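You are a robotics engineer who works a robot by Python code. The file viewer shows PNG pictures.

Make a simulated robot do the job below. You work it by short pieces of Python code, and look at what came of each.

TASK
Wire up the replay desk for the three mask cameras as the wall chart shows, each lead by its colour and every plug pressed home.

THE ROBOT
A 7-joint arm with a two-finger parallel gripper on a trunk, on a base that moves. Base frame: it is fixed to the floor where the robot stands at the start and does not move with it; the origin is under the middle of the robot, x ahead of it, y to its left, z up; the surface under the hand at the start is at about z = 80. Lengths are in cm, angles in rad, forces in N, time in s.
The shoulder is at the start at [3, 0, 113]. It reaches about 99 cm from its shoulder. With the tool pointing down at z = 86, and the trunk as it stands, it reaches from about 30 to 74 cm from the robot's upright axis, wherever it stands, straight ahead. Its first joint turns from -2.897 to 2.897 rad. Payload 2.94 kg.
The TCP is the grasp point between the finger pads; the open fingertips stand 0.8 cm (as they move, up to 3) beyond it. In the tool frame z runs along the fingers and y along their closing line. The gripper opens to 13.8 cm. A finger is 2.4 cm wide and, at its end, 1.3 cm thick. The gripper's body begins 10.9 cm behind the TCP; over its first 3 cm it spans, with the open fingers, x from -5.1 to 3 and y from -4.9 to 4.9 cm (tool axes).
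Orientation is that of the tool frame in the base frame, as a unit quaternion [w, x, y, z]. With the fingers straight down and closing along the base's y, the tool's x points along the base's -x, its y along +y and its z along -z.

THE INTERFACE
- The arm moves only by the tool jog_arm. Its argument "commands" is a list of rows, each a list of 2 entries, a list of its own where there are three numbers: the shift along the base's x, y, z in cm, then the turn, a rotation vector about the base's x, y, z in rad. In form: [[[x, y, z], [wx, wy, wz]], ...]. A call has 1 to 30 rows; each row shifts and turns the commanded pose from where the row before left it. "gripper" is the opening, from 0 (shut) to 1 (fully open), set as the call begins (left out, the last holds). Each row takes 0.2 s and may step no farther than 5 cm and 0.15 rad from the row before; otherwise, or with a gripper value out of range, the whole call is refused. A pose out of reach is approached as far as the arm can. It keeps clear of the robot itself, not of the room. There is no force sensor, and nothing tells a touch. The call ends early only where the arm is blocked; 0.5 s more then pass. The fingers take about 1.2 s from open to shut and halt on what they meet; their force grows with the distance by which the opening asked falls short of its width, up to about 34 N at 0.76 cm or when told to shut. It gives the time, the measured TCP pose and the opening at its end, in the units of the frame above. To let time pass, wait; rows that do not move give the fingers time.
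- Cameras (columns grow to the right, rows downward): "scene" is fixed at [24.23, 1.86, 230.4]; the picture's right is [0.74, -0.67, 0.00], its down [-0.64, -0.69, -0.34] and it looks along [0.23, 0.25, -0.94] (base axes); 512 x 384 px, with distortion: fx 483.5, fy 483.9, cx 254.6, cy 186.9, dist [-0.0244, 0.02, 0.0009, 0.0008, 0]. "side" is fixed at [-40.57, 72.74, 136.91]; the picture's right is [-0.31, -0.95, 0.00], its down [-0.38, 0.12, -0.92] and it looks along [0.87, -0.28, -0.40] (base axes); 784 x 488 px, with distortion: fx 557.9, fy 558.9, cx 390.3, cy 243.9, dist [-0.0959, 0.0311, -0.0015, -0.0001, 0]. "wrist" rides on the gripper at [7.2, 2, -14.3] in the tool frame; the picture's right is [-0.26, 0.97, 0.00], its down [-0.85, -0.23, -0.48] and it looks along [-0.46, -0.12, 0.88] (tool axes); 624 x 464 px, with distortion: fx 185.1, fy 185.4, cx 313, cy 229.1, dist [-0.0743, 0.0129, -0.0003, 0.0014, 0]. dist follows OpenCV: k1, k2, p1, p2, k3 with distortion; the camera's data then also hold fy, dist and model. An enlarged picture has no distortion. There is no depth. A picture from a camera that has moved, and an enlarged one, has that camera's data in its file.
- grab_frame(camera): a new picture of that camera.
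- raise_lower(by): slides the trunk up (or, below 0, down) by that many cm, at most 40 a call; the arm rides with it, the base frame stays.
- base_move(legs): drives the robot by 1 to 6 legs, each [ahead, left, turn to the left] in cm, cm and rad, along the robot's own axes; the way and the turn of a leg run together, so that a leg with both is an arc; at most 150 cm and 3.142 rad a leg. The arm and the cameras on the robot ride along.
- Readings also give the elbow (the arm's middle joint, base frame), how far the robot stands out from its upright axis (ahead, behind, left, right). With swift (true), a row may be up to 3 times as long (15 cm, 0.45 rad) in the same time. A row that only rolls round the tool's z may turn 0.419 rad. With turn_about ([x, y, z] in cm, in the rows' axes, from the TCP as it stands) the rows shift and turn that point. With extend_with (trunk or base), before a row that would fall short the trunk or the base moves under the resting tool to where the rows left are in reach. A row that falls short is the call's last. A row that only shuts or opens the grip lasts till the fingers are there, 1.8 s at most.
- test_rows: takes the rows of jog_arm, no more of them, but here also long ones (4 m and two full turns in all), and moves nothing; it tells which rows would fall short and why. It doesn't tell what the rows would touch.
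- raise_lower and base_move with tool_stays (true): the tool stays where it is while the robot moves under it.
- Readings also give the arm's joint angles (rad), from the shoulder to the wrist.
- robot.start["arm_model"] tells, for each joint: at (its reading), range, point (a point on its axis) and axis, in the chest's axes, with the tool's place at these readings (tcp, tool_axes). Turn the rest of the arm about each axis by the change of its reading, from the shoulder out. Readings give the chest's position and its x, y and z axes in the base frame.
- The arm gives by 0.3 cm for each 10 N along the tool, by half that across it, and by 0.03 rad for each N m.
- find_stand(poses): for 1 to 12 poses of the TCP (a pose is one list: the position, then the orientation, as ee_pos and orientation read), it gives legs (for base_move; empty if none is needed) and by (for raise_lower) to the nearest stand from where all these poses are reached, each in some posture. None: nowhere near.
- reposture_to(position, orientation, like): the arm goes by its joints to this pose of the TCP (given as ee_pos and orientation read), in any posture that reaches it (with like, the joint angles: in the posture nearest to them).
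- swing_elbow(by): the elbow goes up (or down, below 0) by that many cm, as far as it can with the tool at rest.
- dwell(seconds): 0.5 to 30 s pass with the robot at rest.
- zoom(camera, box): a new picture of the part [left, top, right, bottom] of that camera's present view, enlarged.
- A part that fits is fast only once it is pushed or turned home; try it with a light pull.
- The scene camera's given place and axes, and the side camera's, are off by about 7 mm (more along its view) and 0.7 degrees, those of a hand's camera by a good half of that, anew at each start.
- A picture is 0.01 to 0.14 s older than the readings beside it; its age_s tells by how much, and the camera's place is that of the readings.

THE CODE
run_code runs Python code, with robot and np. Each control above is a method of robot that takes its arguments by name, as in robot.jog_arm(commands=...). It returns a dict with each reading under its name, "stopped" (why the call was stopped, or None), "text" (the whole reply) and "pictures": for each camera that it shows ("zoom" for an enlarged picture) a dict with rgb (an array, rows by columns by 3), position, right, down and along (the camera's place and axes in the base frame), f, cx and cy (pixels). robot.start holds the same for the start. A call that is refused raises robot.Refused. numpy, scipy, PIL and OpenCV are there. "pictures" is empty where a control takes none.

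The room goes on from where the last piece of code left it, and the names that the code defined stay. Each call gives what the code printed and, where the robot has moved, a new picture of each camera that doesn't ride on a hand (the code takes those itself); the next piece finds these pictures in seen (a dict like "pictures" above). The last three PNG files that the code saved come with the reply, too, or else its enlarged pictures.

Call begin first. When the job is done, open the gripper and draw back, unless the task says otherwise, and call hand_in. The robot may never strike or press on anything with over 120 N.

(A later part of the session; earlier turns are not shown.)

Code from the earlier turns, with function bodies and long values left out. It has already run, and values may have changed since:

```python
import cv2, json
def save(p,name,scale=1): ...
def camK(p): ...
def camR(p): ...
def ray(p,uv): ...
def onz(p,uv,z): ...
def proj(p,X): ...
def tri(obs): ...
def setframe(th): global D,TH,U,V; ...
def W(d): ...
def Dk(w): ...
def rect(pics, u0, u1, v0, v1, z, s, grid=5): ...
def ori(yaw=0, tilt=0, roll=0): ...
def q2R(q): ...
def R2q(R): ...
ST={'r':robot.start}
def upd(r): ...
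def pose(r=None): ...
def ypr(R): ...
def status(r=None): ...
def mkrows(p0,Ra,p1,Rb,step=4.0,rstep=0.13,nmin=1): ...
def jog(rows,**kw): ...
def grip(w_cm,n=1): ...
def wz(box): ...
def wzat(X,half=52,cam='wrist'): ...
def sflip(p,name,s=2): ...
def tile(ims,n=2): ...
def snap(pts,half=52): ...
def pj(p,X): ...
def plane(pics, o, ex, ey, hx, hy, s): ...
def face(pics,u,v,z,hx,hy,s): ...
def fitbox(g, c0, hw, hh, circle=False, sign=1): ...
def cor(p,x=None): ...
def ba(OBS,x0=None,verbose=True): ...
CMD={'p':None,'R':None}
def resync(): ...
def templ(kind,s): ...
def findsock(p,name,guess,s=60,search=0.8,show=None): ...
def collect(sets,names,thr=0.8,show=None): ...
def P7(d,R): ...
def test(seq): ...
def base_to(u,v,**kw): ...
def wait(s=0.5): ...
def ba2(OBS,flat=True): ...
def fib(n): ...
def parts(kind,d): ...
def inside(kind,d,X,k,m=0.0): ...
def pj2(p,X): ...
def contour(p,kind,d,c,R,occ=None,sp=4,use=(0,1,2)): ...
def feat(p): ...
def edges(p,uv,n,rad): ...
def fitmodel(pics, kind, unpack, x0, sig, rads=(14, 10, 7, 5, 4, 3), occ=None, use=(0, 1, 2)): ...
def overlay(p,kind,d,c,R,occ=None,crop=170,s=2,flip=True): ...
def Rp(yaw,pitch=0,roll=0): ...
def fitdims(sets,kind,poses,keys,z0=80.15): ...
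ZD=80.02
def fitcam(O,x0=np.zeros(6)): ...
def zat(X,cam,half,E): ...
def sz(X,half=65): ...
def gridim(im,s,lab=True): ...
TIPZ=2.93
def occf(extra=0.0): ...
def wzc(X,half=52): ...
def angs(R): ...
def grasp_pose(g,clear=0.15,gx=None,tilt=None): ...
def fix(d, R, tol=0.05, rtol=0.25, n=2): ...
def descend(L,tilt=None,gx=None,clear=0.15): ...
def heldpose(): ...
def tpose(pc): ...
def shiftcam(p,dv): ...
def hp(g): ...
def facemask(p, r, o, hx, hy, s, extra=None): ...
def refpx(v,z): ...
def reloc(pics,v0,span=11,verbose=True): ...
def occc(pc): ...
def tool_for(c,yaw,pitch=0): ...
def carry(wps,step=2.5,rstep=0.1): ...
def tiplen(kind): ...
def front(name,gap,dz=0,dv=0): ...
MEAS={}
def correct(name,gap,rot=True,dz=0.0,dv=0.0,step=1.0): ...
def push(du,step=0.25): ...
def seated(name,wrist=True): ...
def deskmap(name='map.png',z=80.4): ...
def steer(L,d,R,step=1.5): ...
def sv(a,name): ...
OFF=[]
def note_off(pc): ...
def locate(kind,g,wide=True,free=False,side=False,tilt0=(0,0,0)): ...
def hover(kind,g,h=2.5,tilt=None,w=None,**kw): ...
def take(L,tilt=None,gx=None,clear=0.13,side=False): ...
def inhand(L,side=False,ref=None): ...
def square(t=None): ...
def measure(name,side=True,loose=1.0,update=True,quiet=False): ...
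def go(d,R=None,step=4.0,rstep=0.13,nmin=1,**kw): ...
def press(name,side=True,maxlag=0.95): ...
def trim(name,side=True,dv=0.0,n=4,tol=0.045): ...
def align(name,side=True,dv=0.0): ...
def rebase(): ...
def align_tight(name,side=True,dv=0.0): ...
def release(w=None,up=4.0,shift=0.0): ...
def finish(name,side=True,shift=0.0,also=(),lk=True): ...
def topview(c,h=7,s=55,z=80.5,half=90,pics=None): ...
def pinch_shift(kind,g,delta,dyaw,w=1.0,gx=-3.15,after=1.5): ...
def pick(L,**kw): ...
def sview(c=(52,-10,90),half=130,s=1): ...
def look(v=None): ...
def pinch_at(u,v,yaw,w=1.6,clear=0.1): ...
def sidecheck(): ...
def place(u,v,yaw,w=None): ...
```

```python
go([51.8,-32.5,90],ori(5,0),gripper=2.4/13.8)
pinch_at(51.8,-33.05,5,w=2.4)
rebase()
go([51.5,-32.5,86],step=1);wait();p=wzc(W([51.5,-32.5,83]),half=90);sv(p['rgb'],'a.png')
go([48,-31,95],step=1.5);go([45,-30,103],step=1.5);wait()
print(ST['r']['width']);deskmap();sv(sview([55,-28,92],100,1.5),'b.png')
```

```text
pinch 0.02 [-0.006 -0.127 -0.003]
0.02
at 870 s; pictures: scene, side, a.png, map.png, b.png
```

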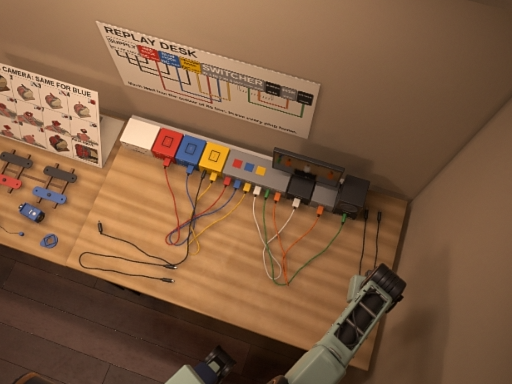

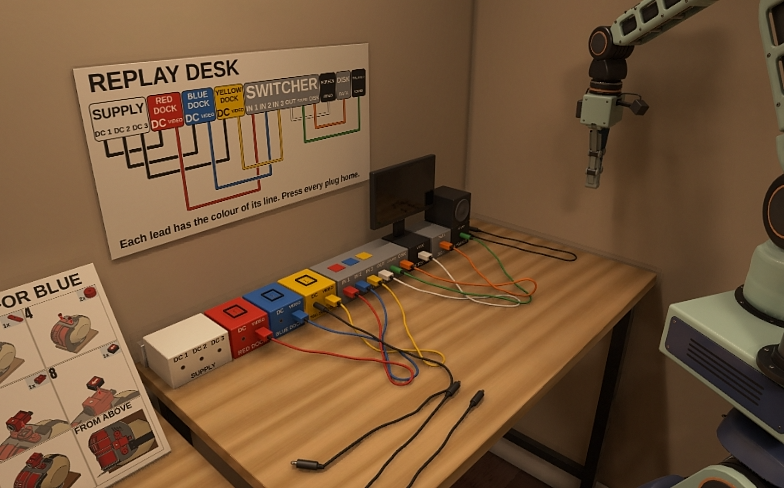

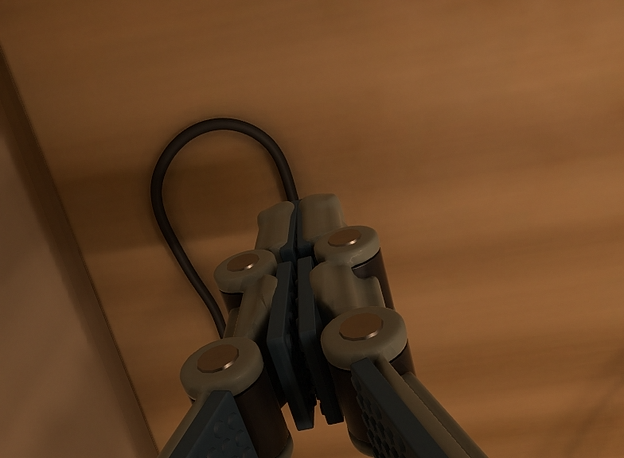

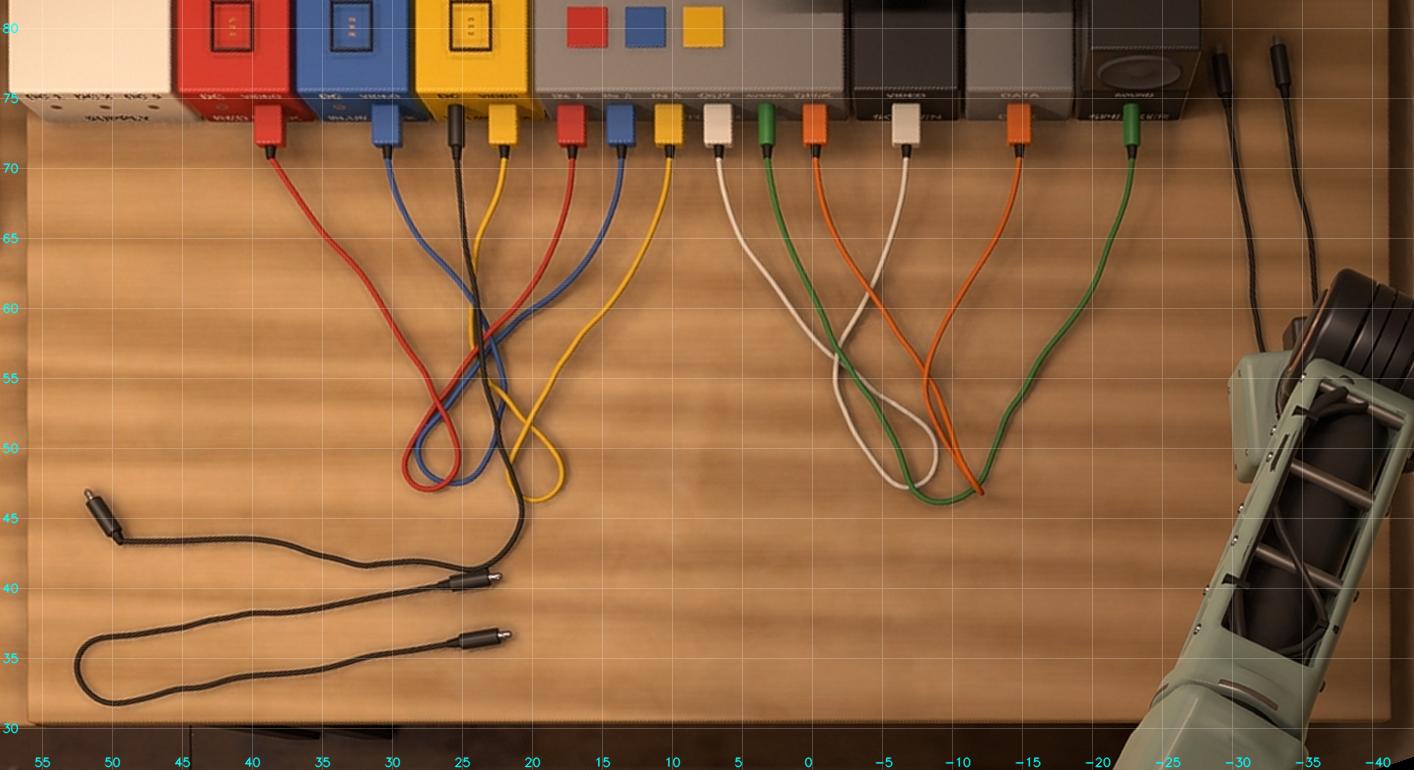

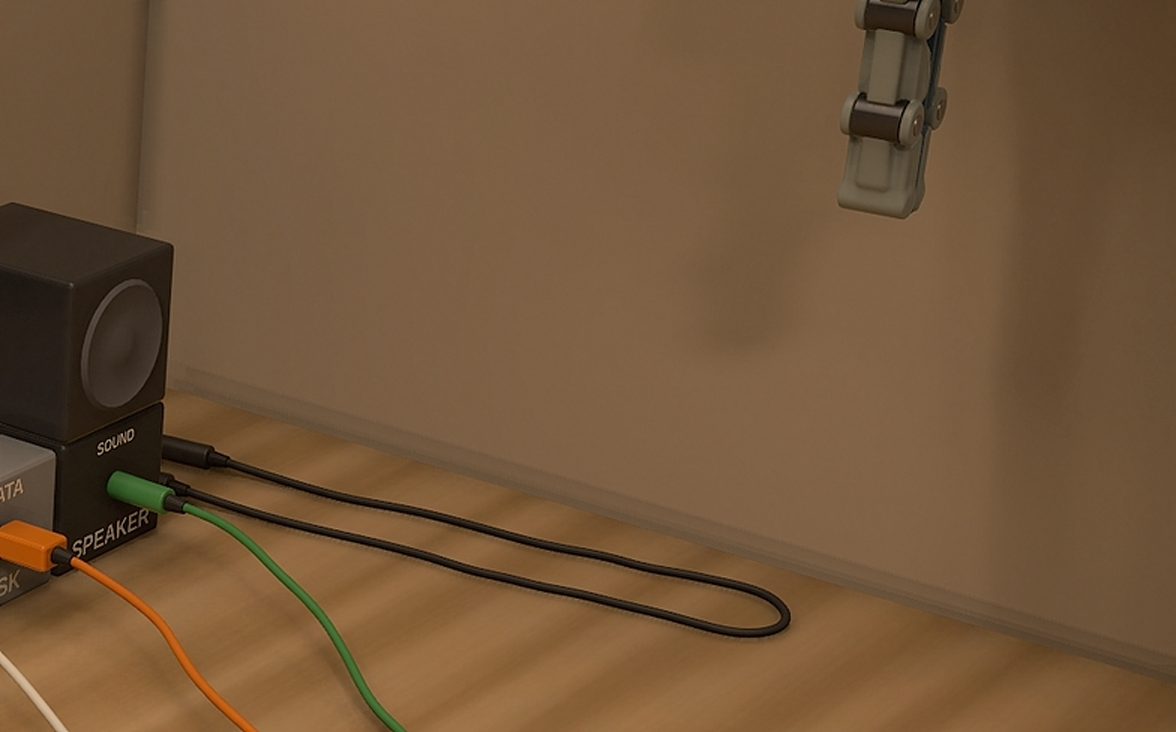

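```python
go([51.8,-32.5,92],ori(5,0),gripper=2.0/13.8)
R=ori(5,0);d=np.array([51.8,-33.0,ZD+TIPZ])
go(d+[0,0,1.2],R,step=2);wait();OFF.clear()
p1=wzc(W([51.8,-33,80.3]),half=45);note_off(p1);p1s=sz(W([51.8,-33,81]))
go(d+[0,0,0.25]-Dk(np.mean(OFF,0)),R,step=0.6);wait();p2=wzc(W([51.8,-33,80.3]),half=45);p2s=sz(W([51.8,-33,81]))
status();print(Dk(tpose(p2)[0]))
sv(tile([np.array(p1['rgb'])[::-1,::-1],np.array(p2['rgb'])[::-1,::-1]],2),'a.png');sv(cv2.resize((255*(np.array(p2s['rgb'])/255.)**0.7).astype(np.uint8),None,fx=1.5,fy=1.5),'b.png')
```

```text
t=874.2 desk [ 51.704 -33.001  83.23 ] yaw/tilt/roll [ 5.05 -0.03 -0.11] w 2.0 q [0.195, 0.908, 0.248, 1.463, -0.274, 0.805, -0.433] elbow [ 26. -23. 132.]
[ 51.601 -32.834  83.226]
at 874 s; pictures: scene, side, a.png, b.png
```

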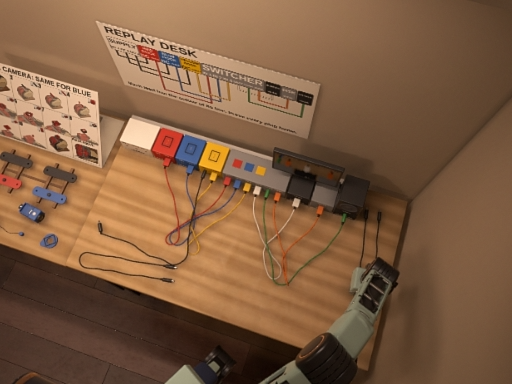

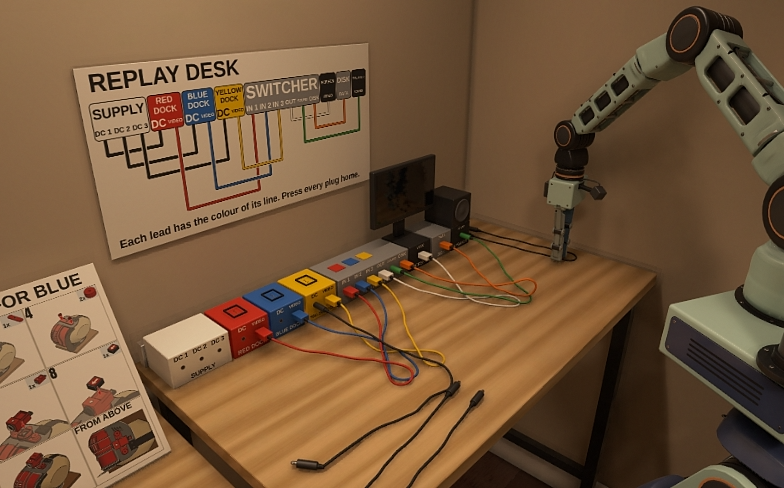

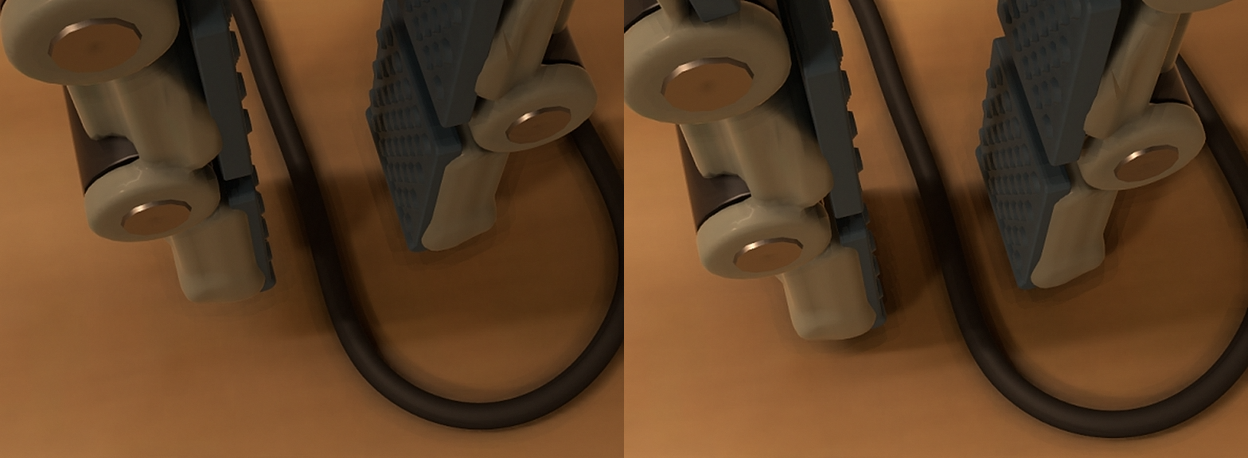

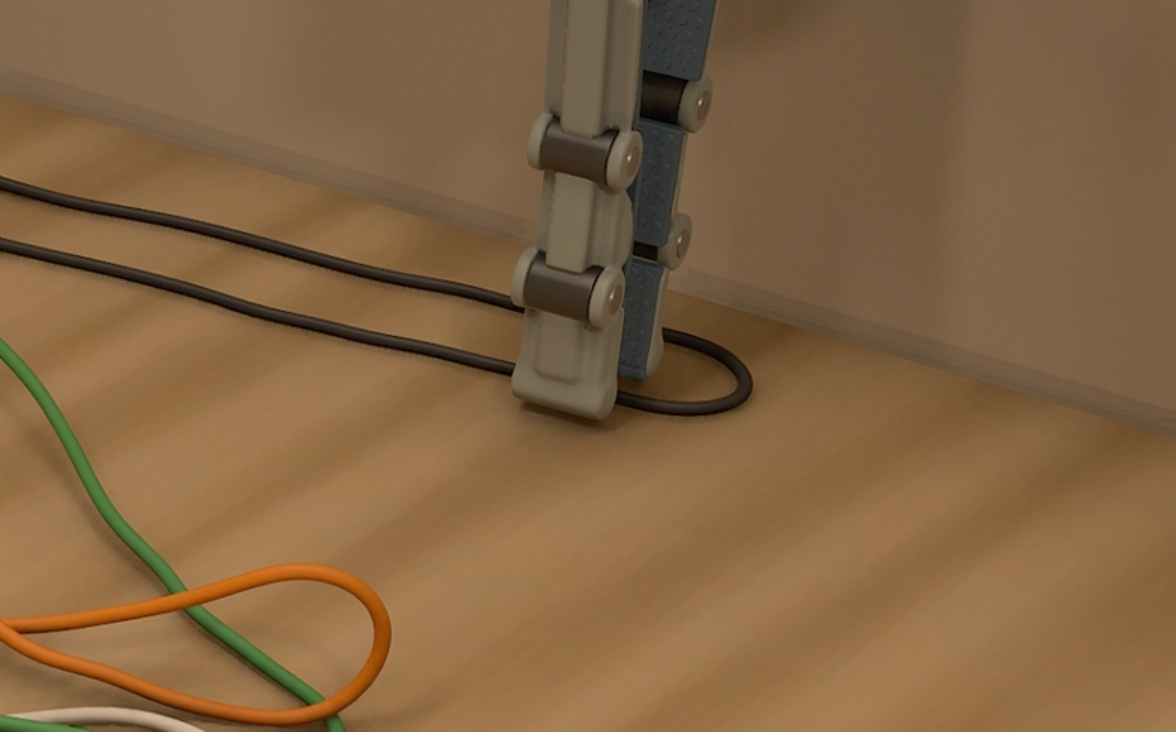

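```python
grip(1.2)
for i in range(4):
    go(Dk(CMD['p'])+[0,0,-0.1]);wait();pz=Dk(tpose(wzc(W([51.8,-33,80.3])))[0]);print('cmd %.2f meas %.2f'%(Dk(CMD['p'])[2],pz[2]),np.round(ST['er'],2))
    if pz[2]-Dk(CMD['p'])[2]>0.13: break
grip(0);wait();print(ST['r']['width'])
sv(np.array(wzc(W([51.8,-33,80.3]),half=45)['rgb'])[::-1,::-1],'a.png')
```

```text
cmd 83.07 meas 83.04 [-0.11  0.02  0.05]
cmd 82.97 meas 83.10 [-0.11  0.02  0.05]
cmd 82.87 meas 82.99 [-0.11  0.02  0.05]
cmd 82.77 meas 82.72 [-0.11  0.02  0.05]
0.07
at 880 s; pictures: scene, side, a.png
```

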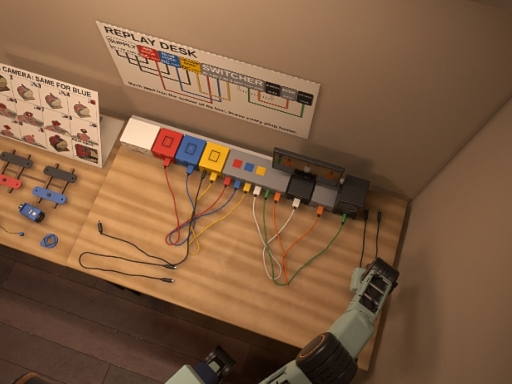

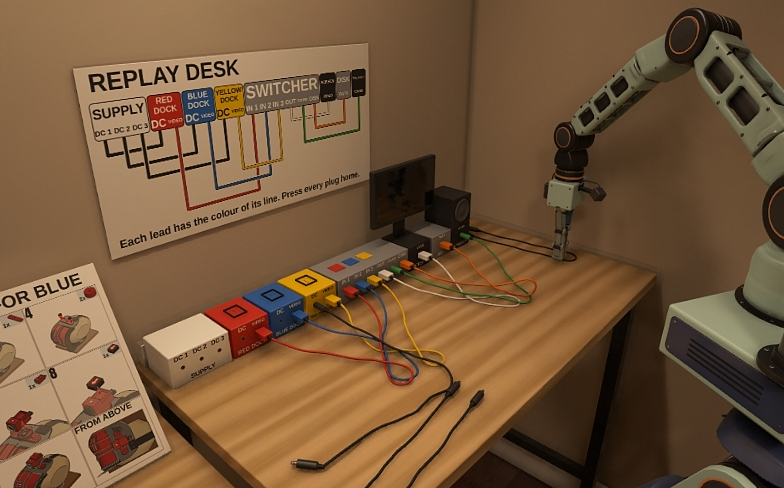

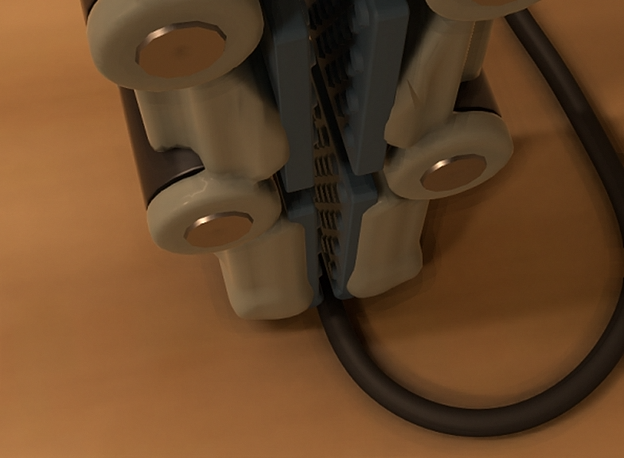

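```python
go(Dk(CMD['p'])+[-0.3,0.2,3],step=0.7);wait();print(ST['r']['width'])
sv(np.array(wzc(W([51.8,-33,82]),half=60)['rgb'])[::-1,::-1],'a.png');sv(sview([55,-30,84],65,1.5),'b.png')
```

```text
0.07
at 882 s; pictures: scene, side, a.png, b.png
```

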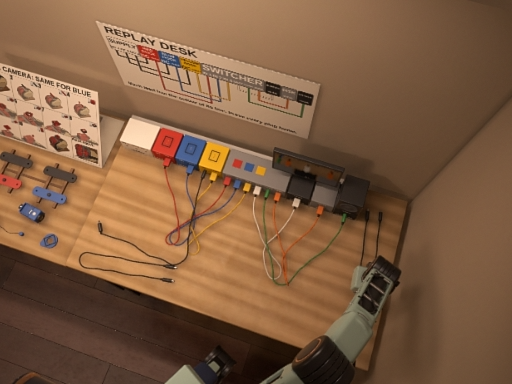

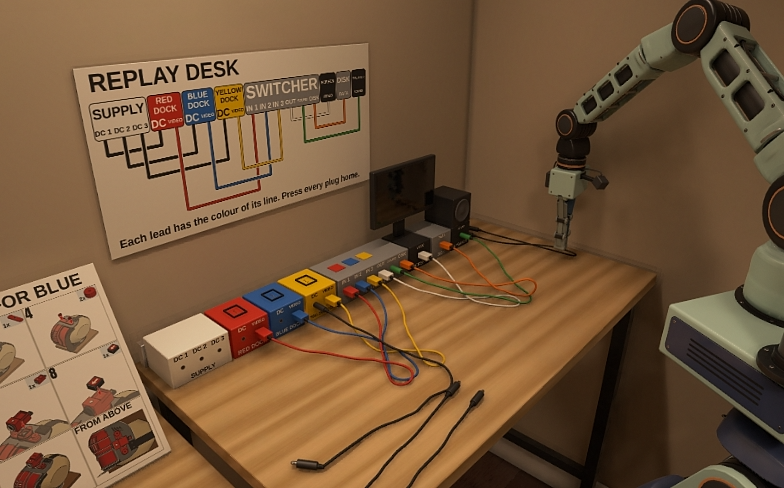

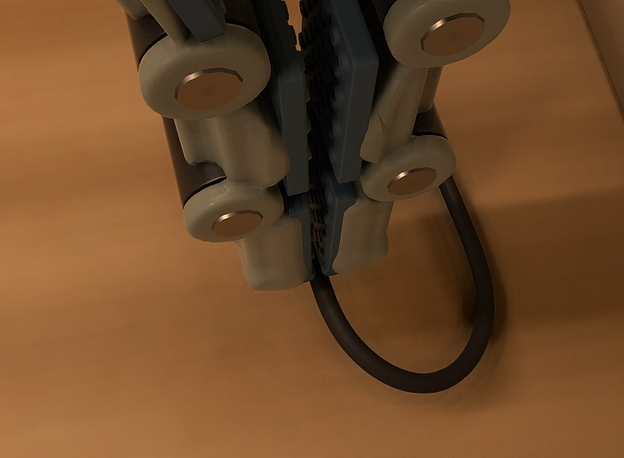

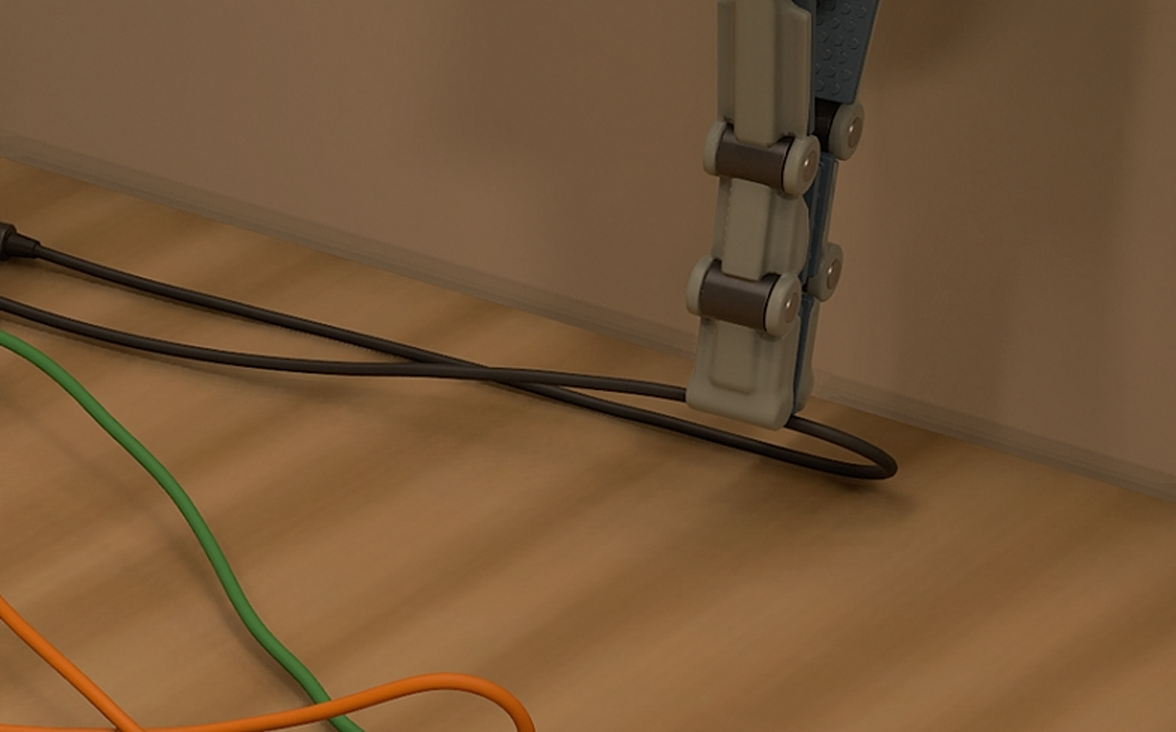

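```python
go([45,-30,86.5],ori(0,0),step=1.2);go([39,-27,86.5],ori(-15,0),step=1.2);wait();print(ST['r']['width'])
deskmap();sv(sview([55,-28,84],90,1.5),'b.png')
```

```text
0.07
at 886 s; pictures: scene, side, map.png, b.png
```

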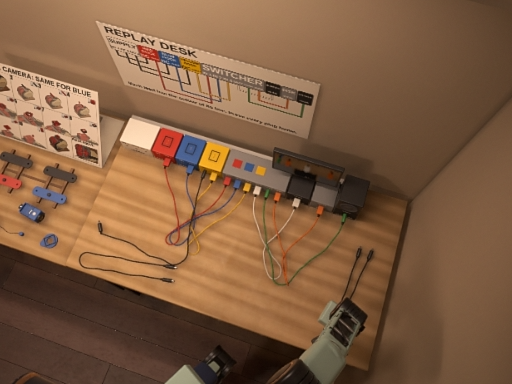

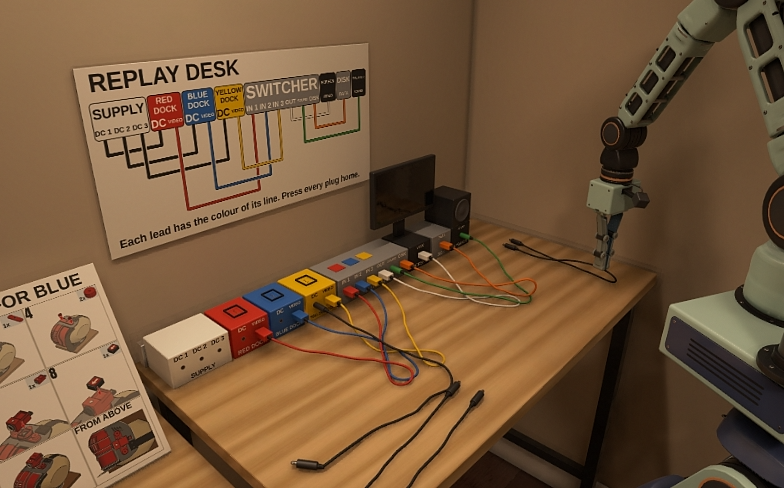

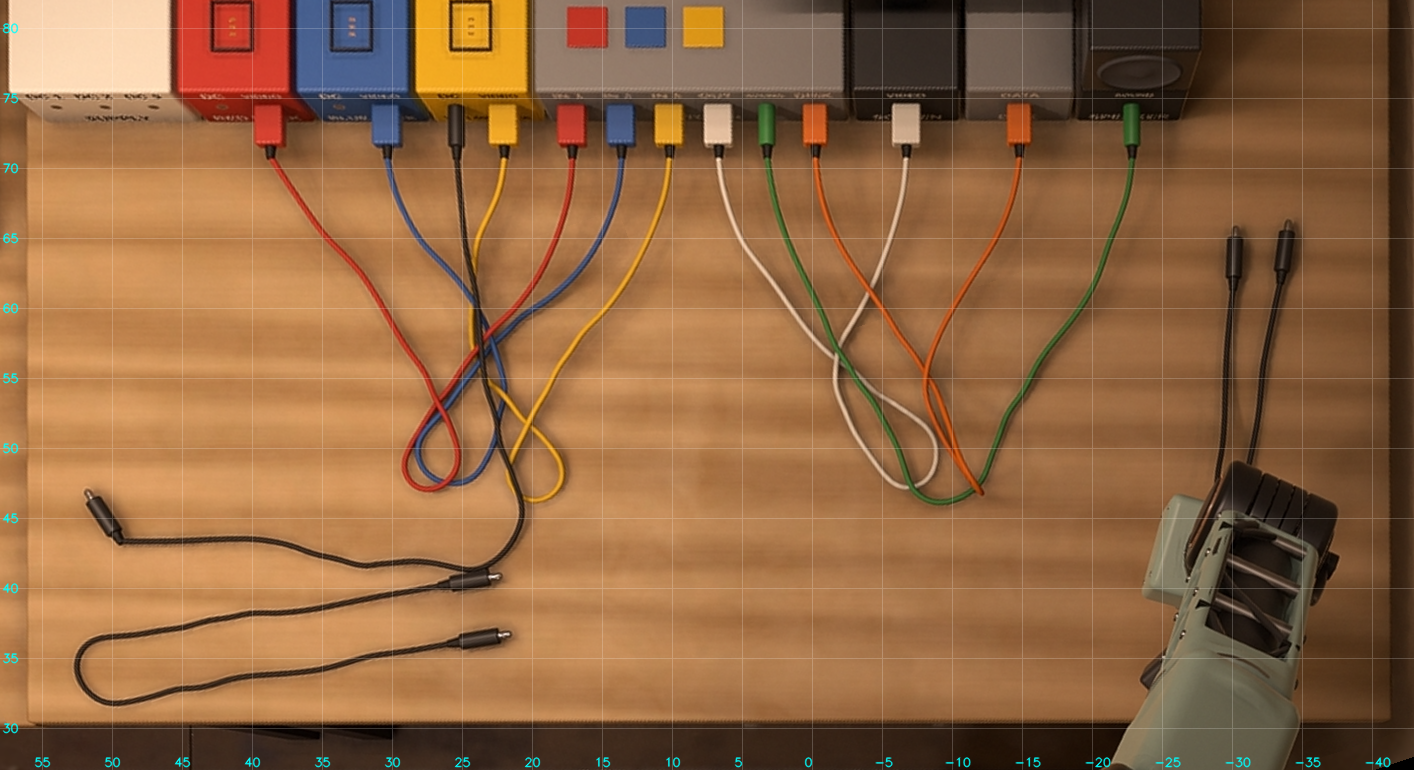

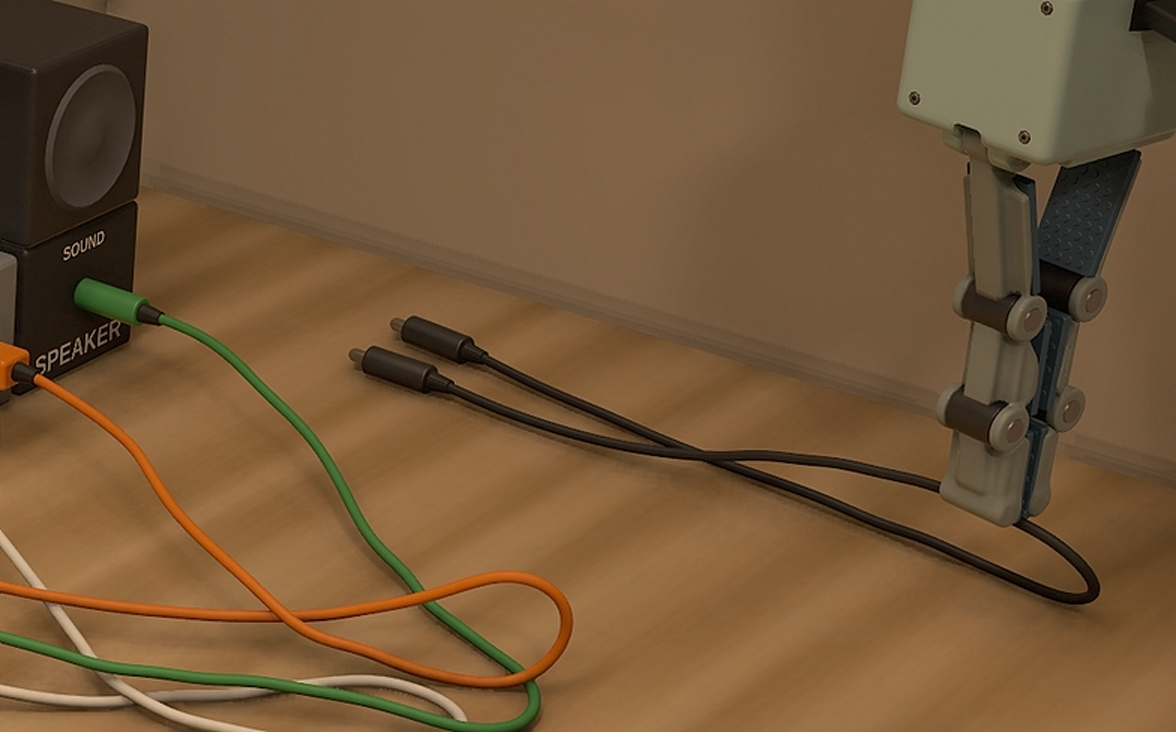

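```python
go([39.3,-25.5,85],ori(-12,0),step=1.0);go([39.3,-25,83.5],step=0.7);wait();grip(1.4);go([39.3,-25,90],step=1.5)
go([48,-12,100],ori(0,10));wait();deskmap()
```

```text
at 893 s; pictures: scene, side, map.png
```

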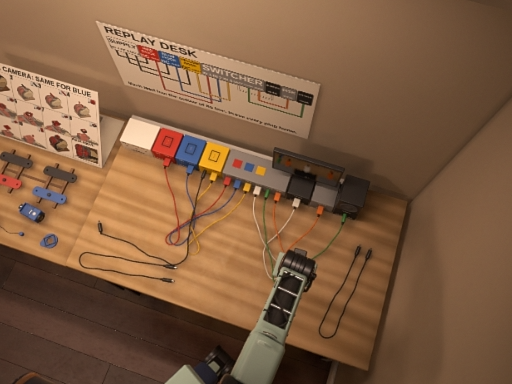

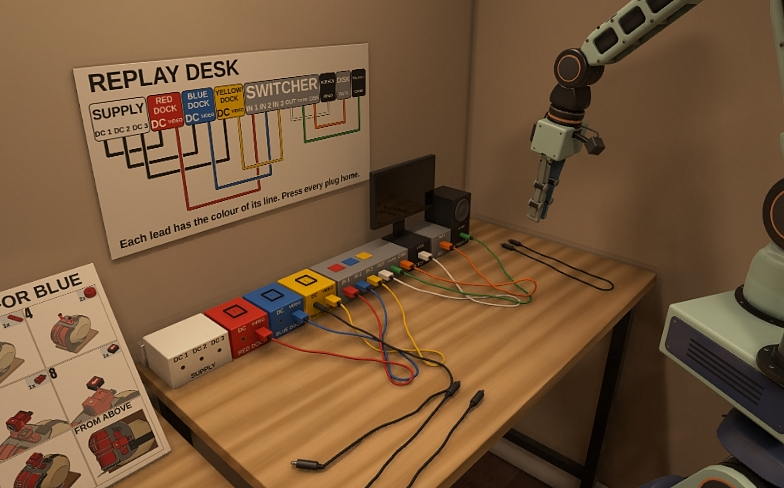

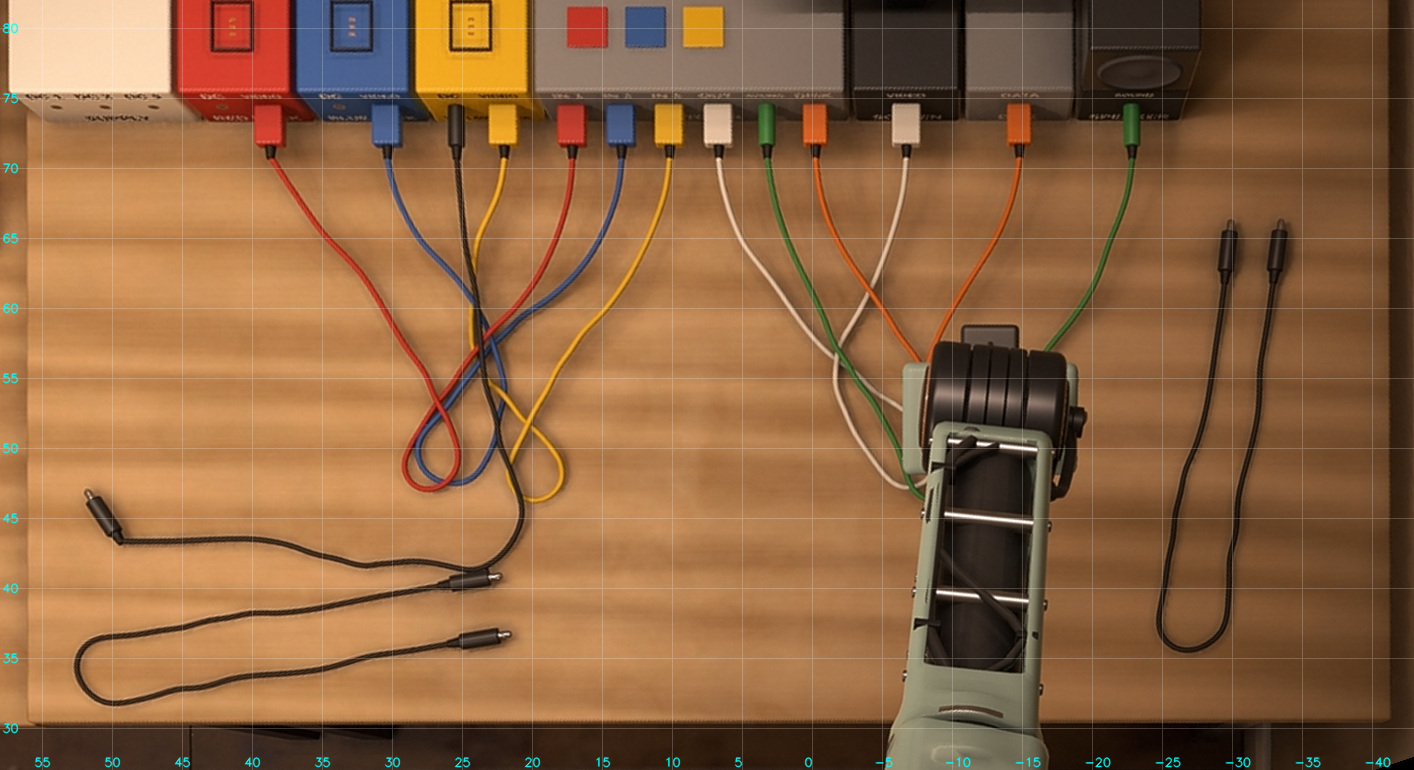

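```python
go([60,-29,95],ori(-7,12))
L=hover('c',(64.1,-29.8,-7),w=2.3)
pick(L,clear=0.1)
carry([(61,-28,92,0),(56,-22,106,15),(52,-10,110,35),(51,2,101,50),(52,8,89,55)],step=2);wait()
deskmap()
```

```text
plug u 64.04 v -29.74 yaw -6.3 dz 0.00 pitch -0.0 roll -0.0 score 0.85 off [ 0.074 -0.007  0.196]
plug u 64.01 v -29.81 yaw -6.4 dz 0.00 pitch -0.1 roll -0.0 score 0.72 off [ 0.169 -0.003  0.109]
plug u 64.07 v -29.73 yaw -6.3 dz 0.01 pitch -0.1 roll -0.0 score 0.72 off [ 0.09  -0.08   0.124]
in hand [-0.453  0.007  2.786] world [ 64.074 -29.706  80.61 ] ypr [-6.905 -0.154 -0.002] tool [-6.094 11.977  0.015] [ 0.31 48.  ] w 1.2
in hand [-0.446  0.007  2.783] world [ 64.126 -29.789  83.141] ypr [-6.951  0.004 -0.075] tool [-6.1  12.1  -0.06] [ 0.23 49.  ] w 1.2
pitch in jaws 12.1, tool tilt 12.1
at 911 s; pictures: scene, side, b.png, map.png
```

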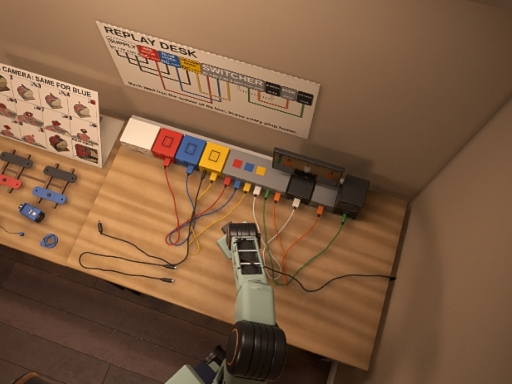

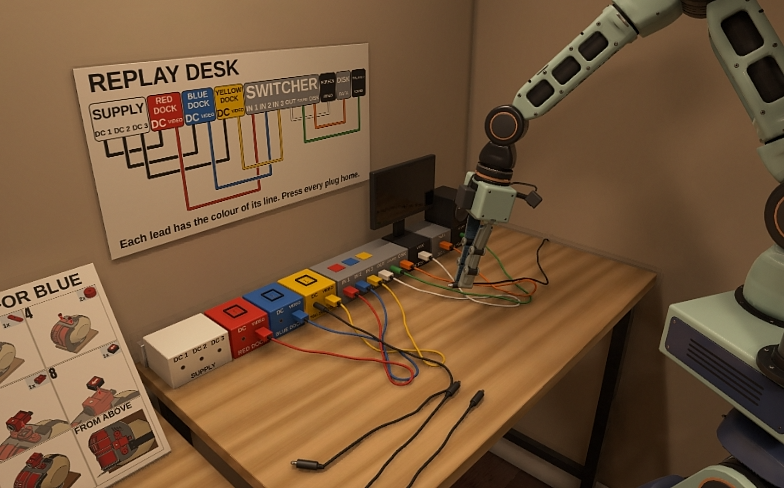

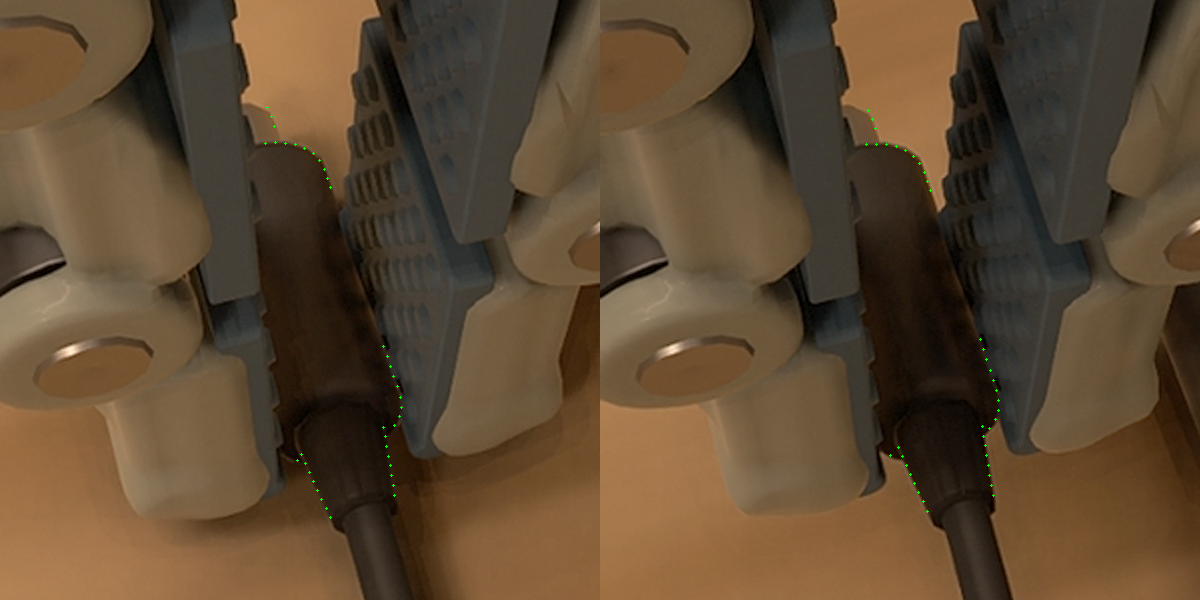

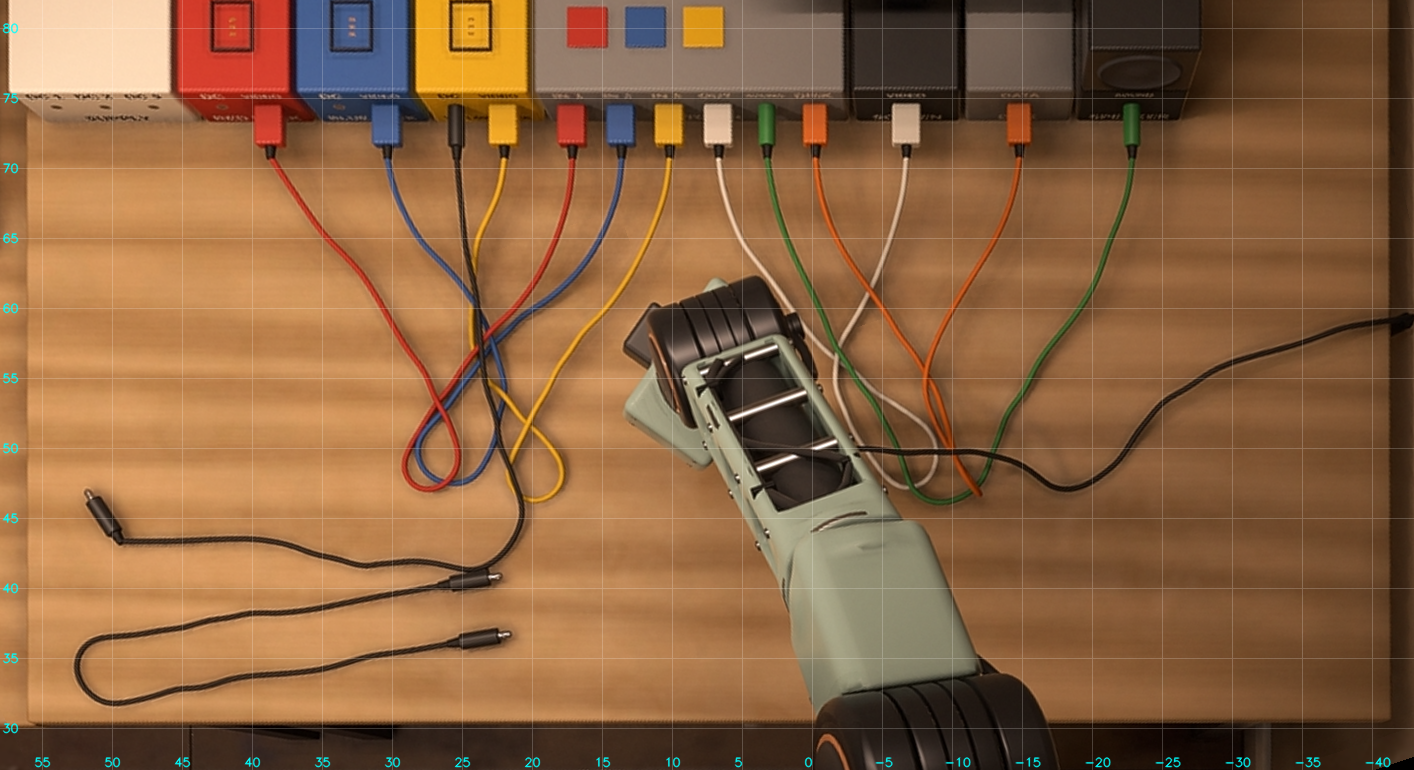

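```python
a=sview([58,-38,81],40,1)
p=robot.grab_frame(camera='scene')['pictures']['scene'];c=proj(p,W([58,-39,80.5]))
z=robot.zoom(camera='scene',box=[c[0]-42,c[1]-32,c[0]+42,c[1]+32])['pictures']['zoom']
b=(255*(np.array(z['rgb'])/255.)**0.7).astype(np.uint8)
sv(a,'a.png');sv(cv2.resize(b,None,fx=1.5,fy=1.5),'b.png')
```

```text
at 911 s; pictures: a.png, b.png
```

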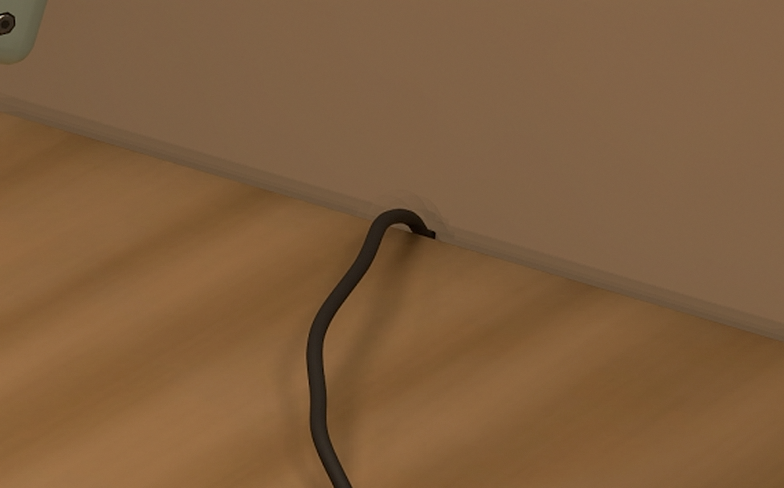

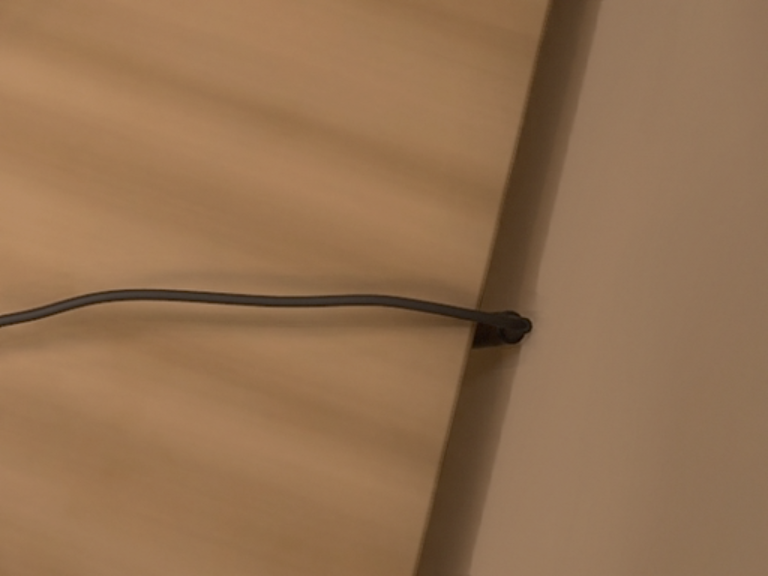

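```python
ims=[]
for w in [(53,3,100,70),(54,1,110,75),(54,2,114,80),(54,4,115,80)]:
    carry([w],step=1.0);wait();print(w,np.round(Dk(pose()[0]-CMD['p']),2),ST['r']['width'])
    ims.append(cv2.resize(sview([57,-32,86],65),None,fx=0.9,fy=0.9))
sv(tile(ims,2),'a.png');deskmap()
```

```text
(53, 3, 100, 70) [-0.15 -0.41  0.17] 1.2
(54, 1, 110, 75) [-0.1  -0.19  0.06] 1.2
(54, 2, 114, 80) [-0.12 -0.11  0.09] 1.2
(54, 4, 115, 80) [-0.12 -0.24  0.13] 1.2
at 921 s; pictures: scene, side, a.png, map.png
```

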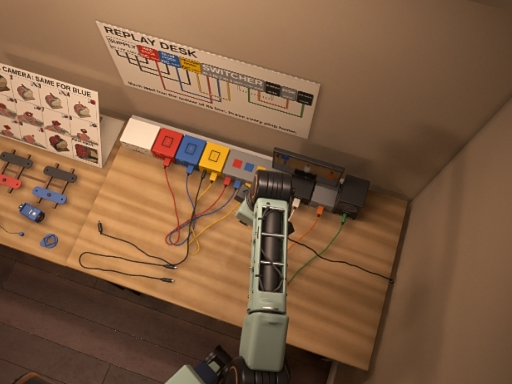

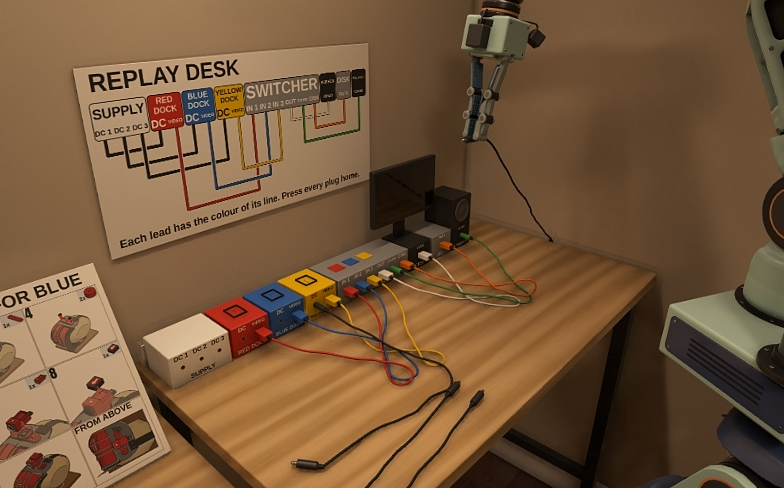

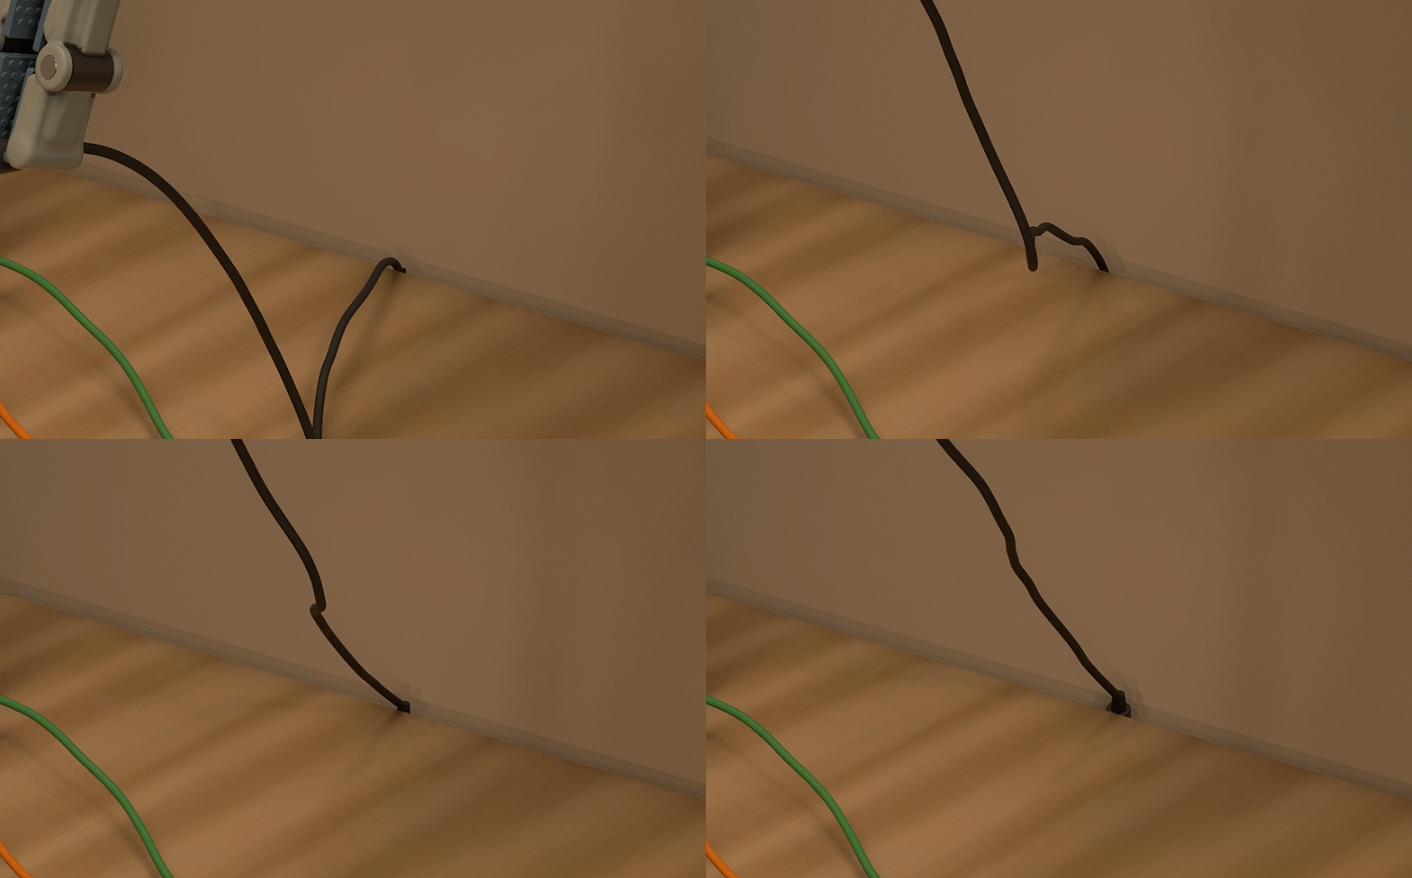

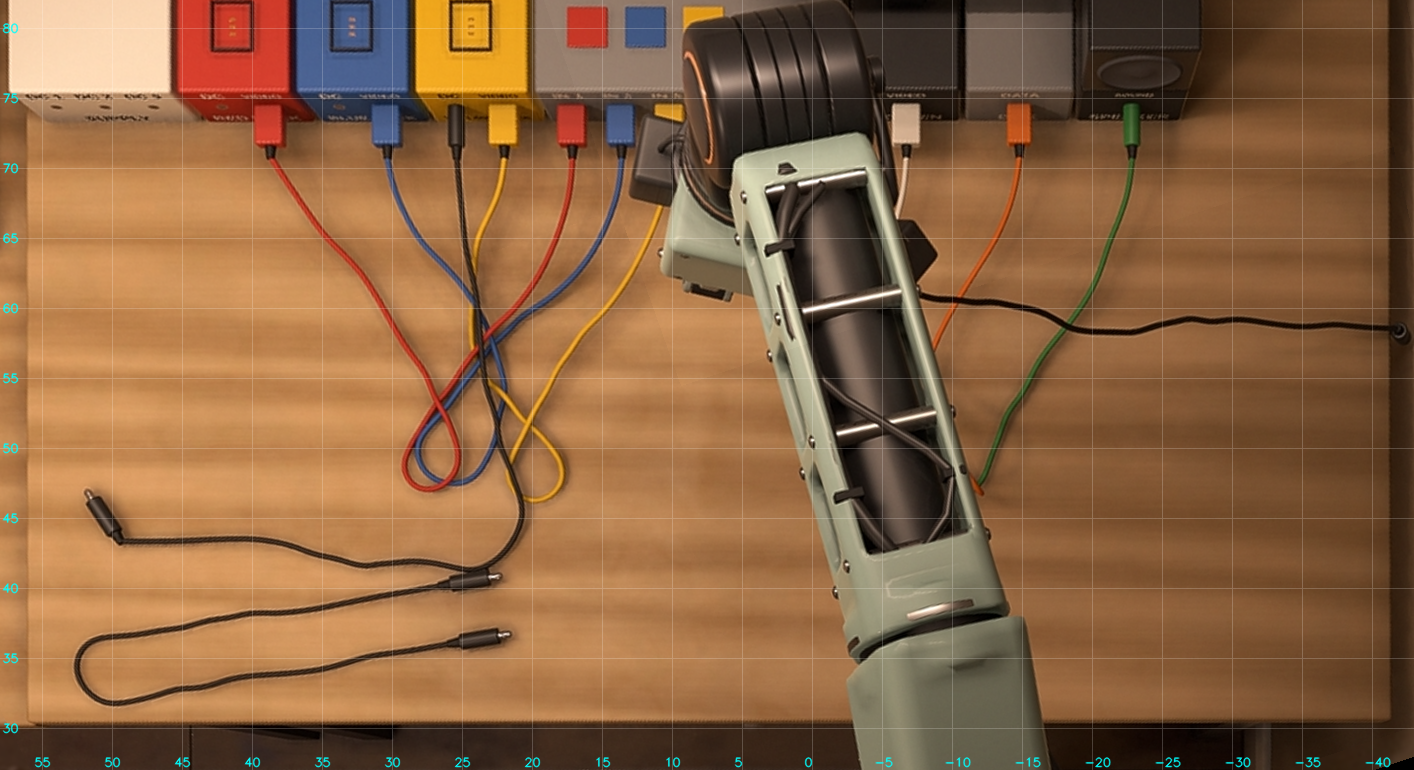

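```python
ims=[]
for w in [(54,5,117,80),(53,6,120,80),(52,6,124,75),(50,5,128,70)]:
    carry([w],step=1.0);wait();print(w,np.round(Dk(pose()[0]-CMD['p']),2),ST['r']['width'])
    ims.append(cv2.resize(sview([55,-32,86],65),None,fx=0.9,fy=0.9))
sv(tile(ims,2),'a.png');deskmap();status()
d,R2=tool_for([48,-5,145],60,0)
rows=mkrows(CMD['p'],CMD['R'],W(d),R2,4,0.1)
print(robot.test_rows(commands=rows)['text'])
```

```text
(54, 5, 117, 80) [ 0.04 -0.29  0.16] 1.2
(53, 6, 120, 80) [-0.15 -0.07  0.07] 1.2
(52, 6, 124, 75) [ 0.01 -0.24  0.04] 1.2
(50, 5, 128, 70) [-0.08 -0.18 -0.07] 1.2
t=928.9 desk [ 49.582   3.856 130.56 ] yaw/tilt/roll [69.86 12.07  0.19] w 1.2 q [0.035, 0.316, 0.85, 1.129, -0.065, 1.676, -0.953] elbow [ 15.  -8. 146.]
would fall short: row 3, 4, 5 (row 3: joint 6 at its end (1 is at the shoulder); short by 1.1 cm and 0.017 rad; the last pose is in reach with the trunk moved by 10.0 cm; with extend_with the robot looks for a place from which the rows are in reach)
at 929 s; pictures: scene, side, a.png, map.png
```

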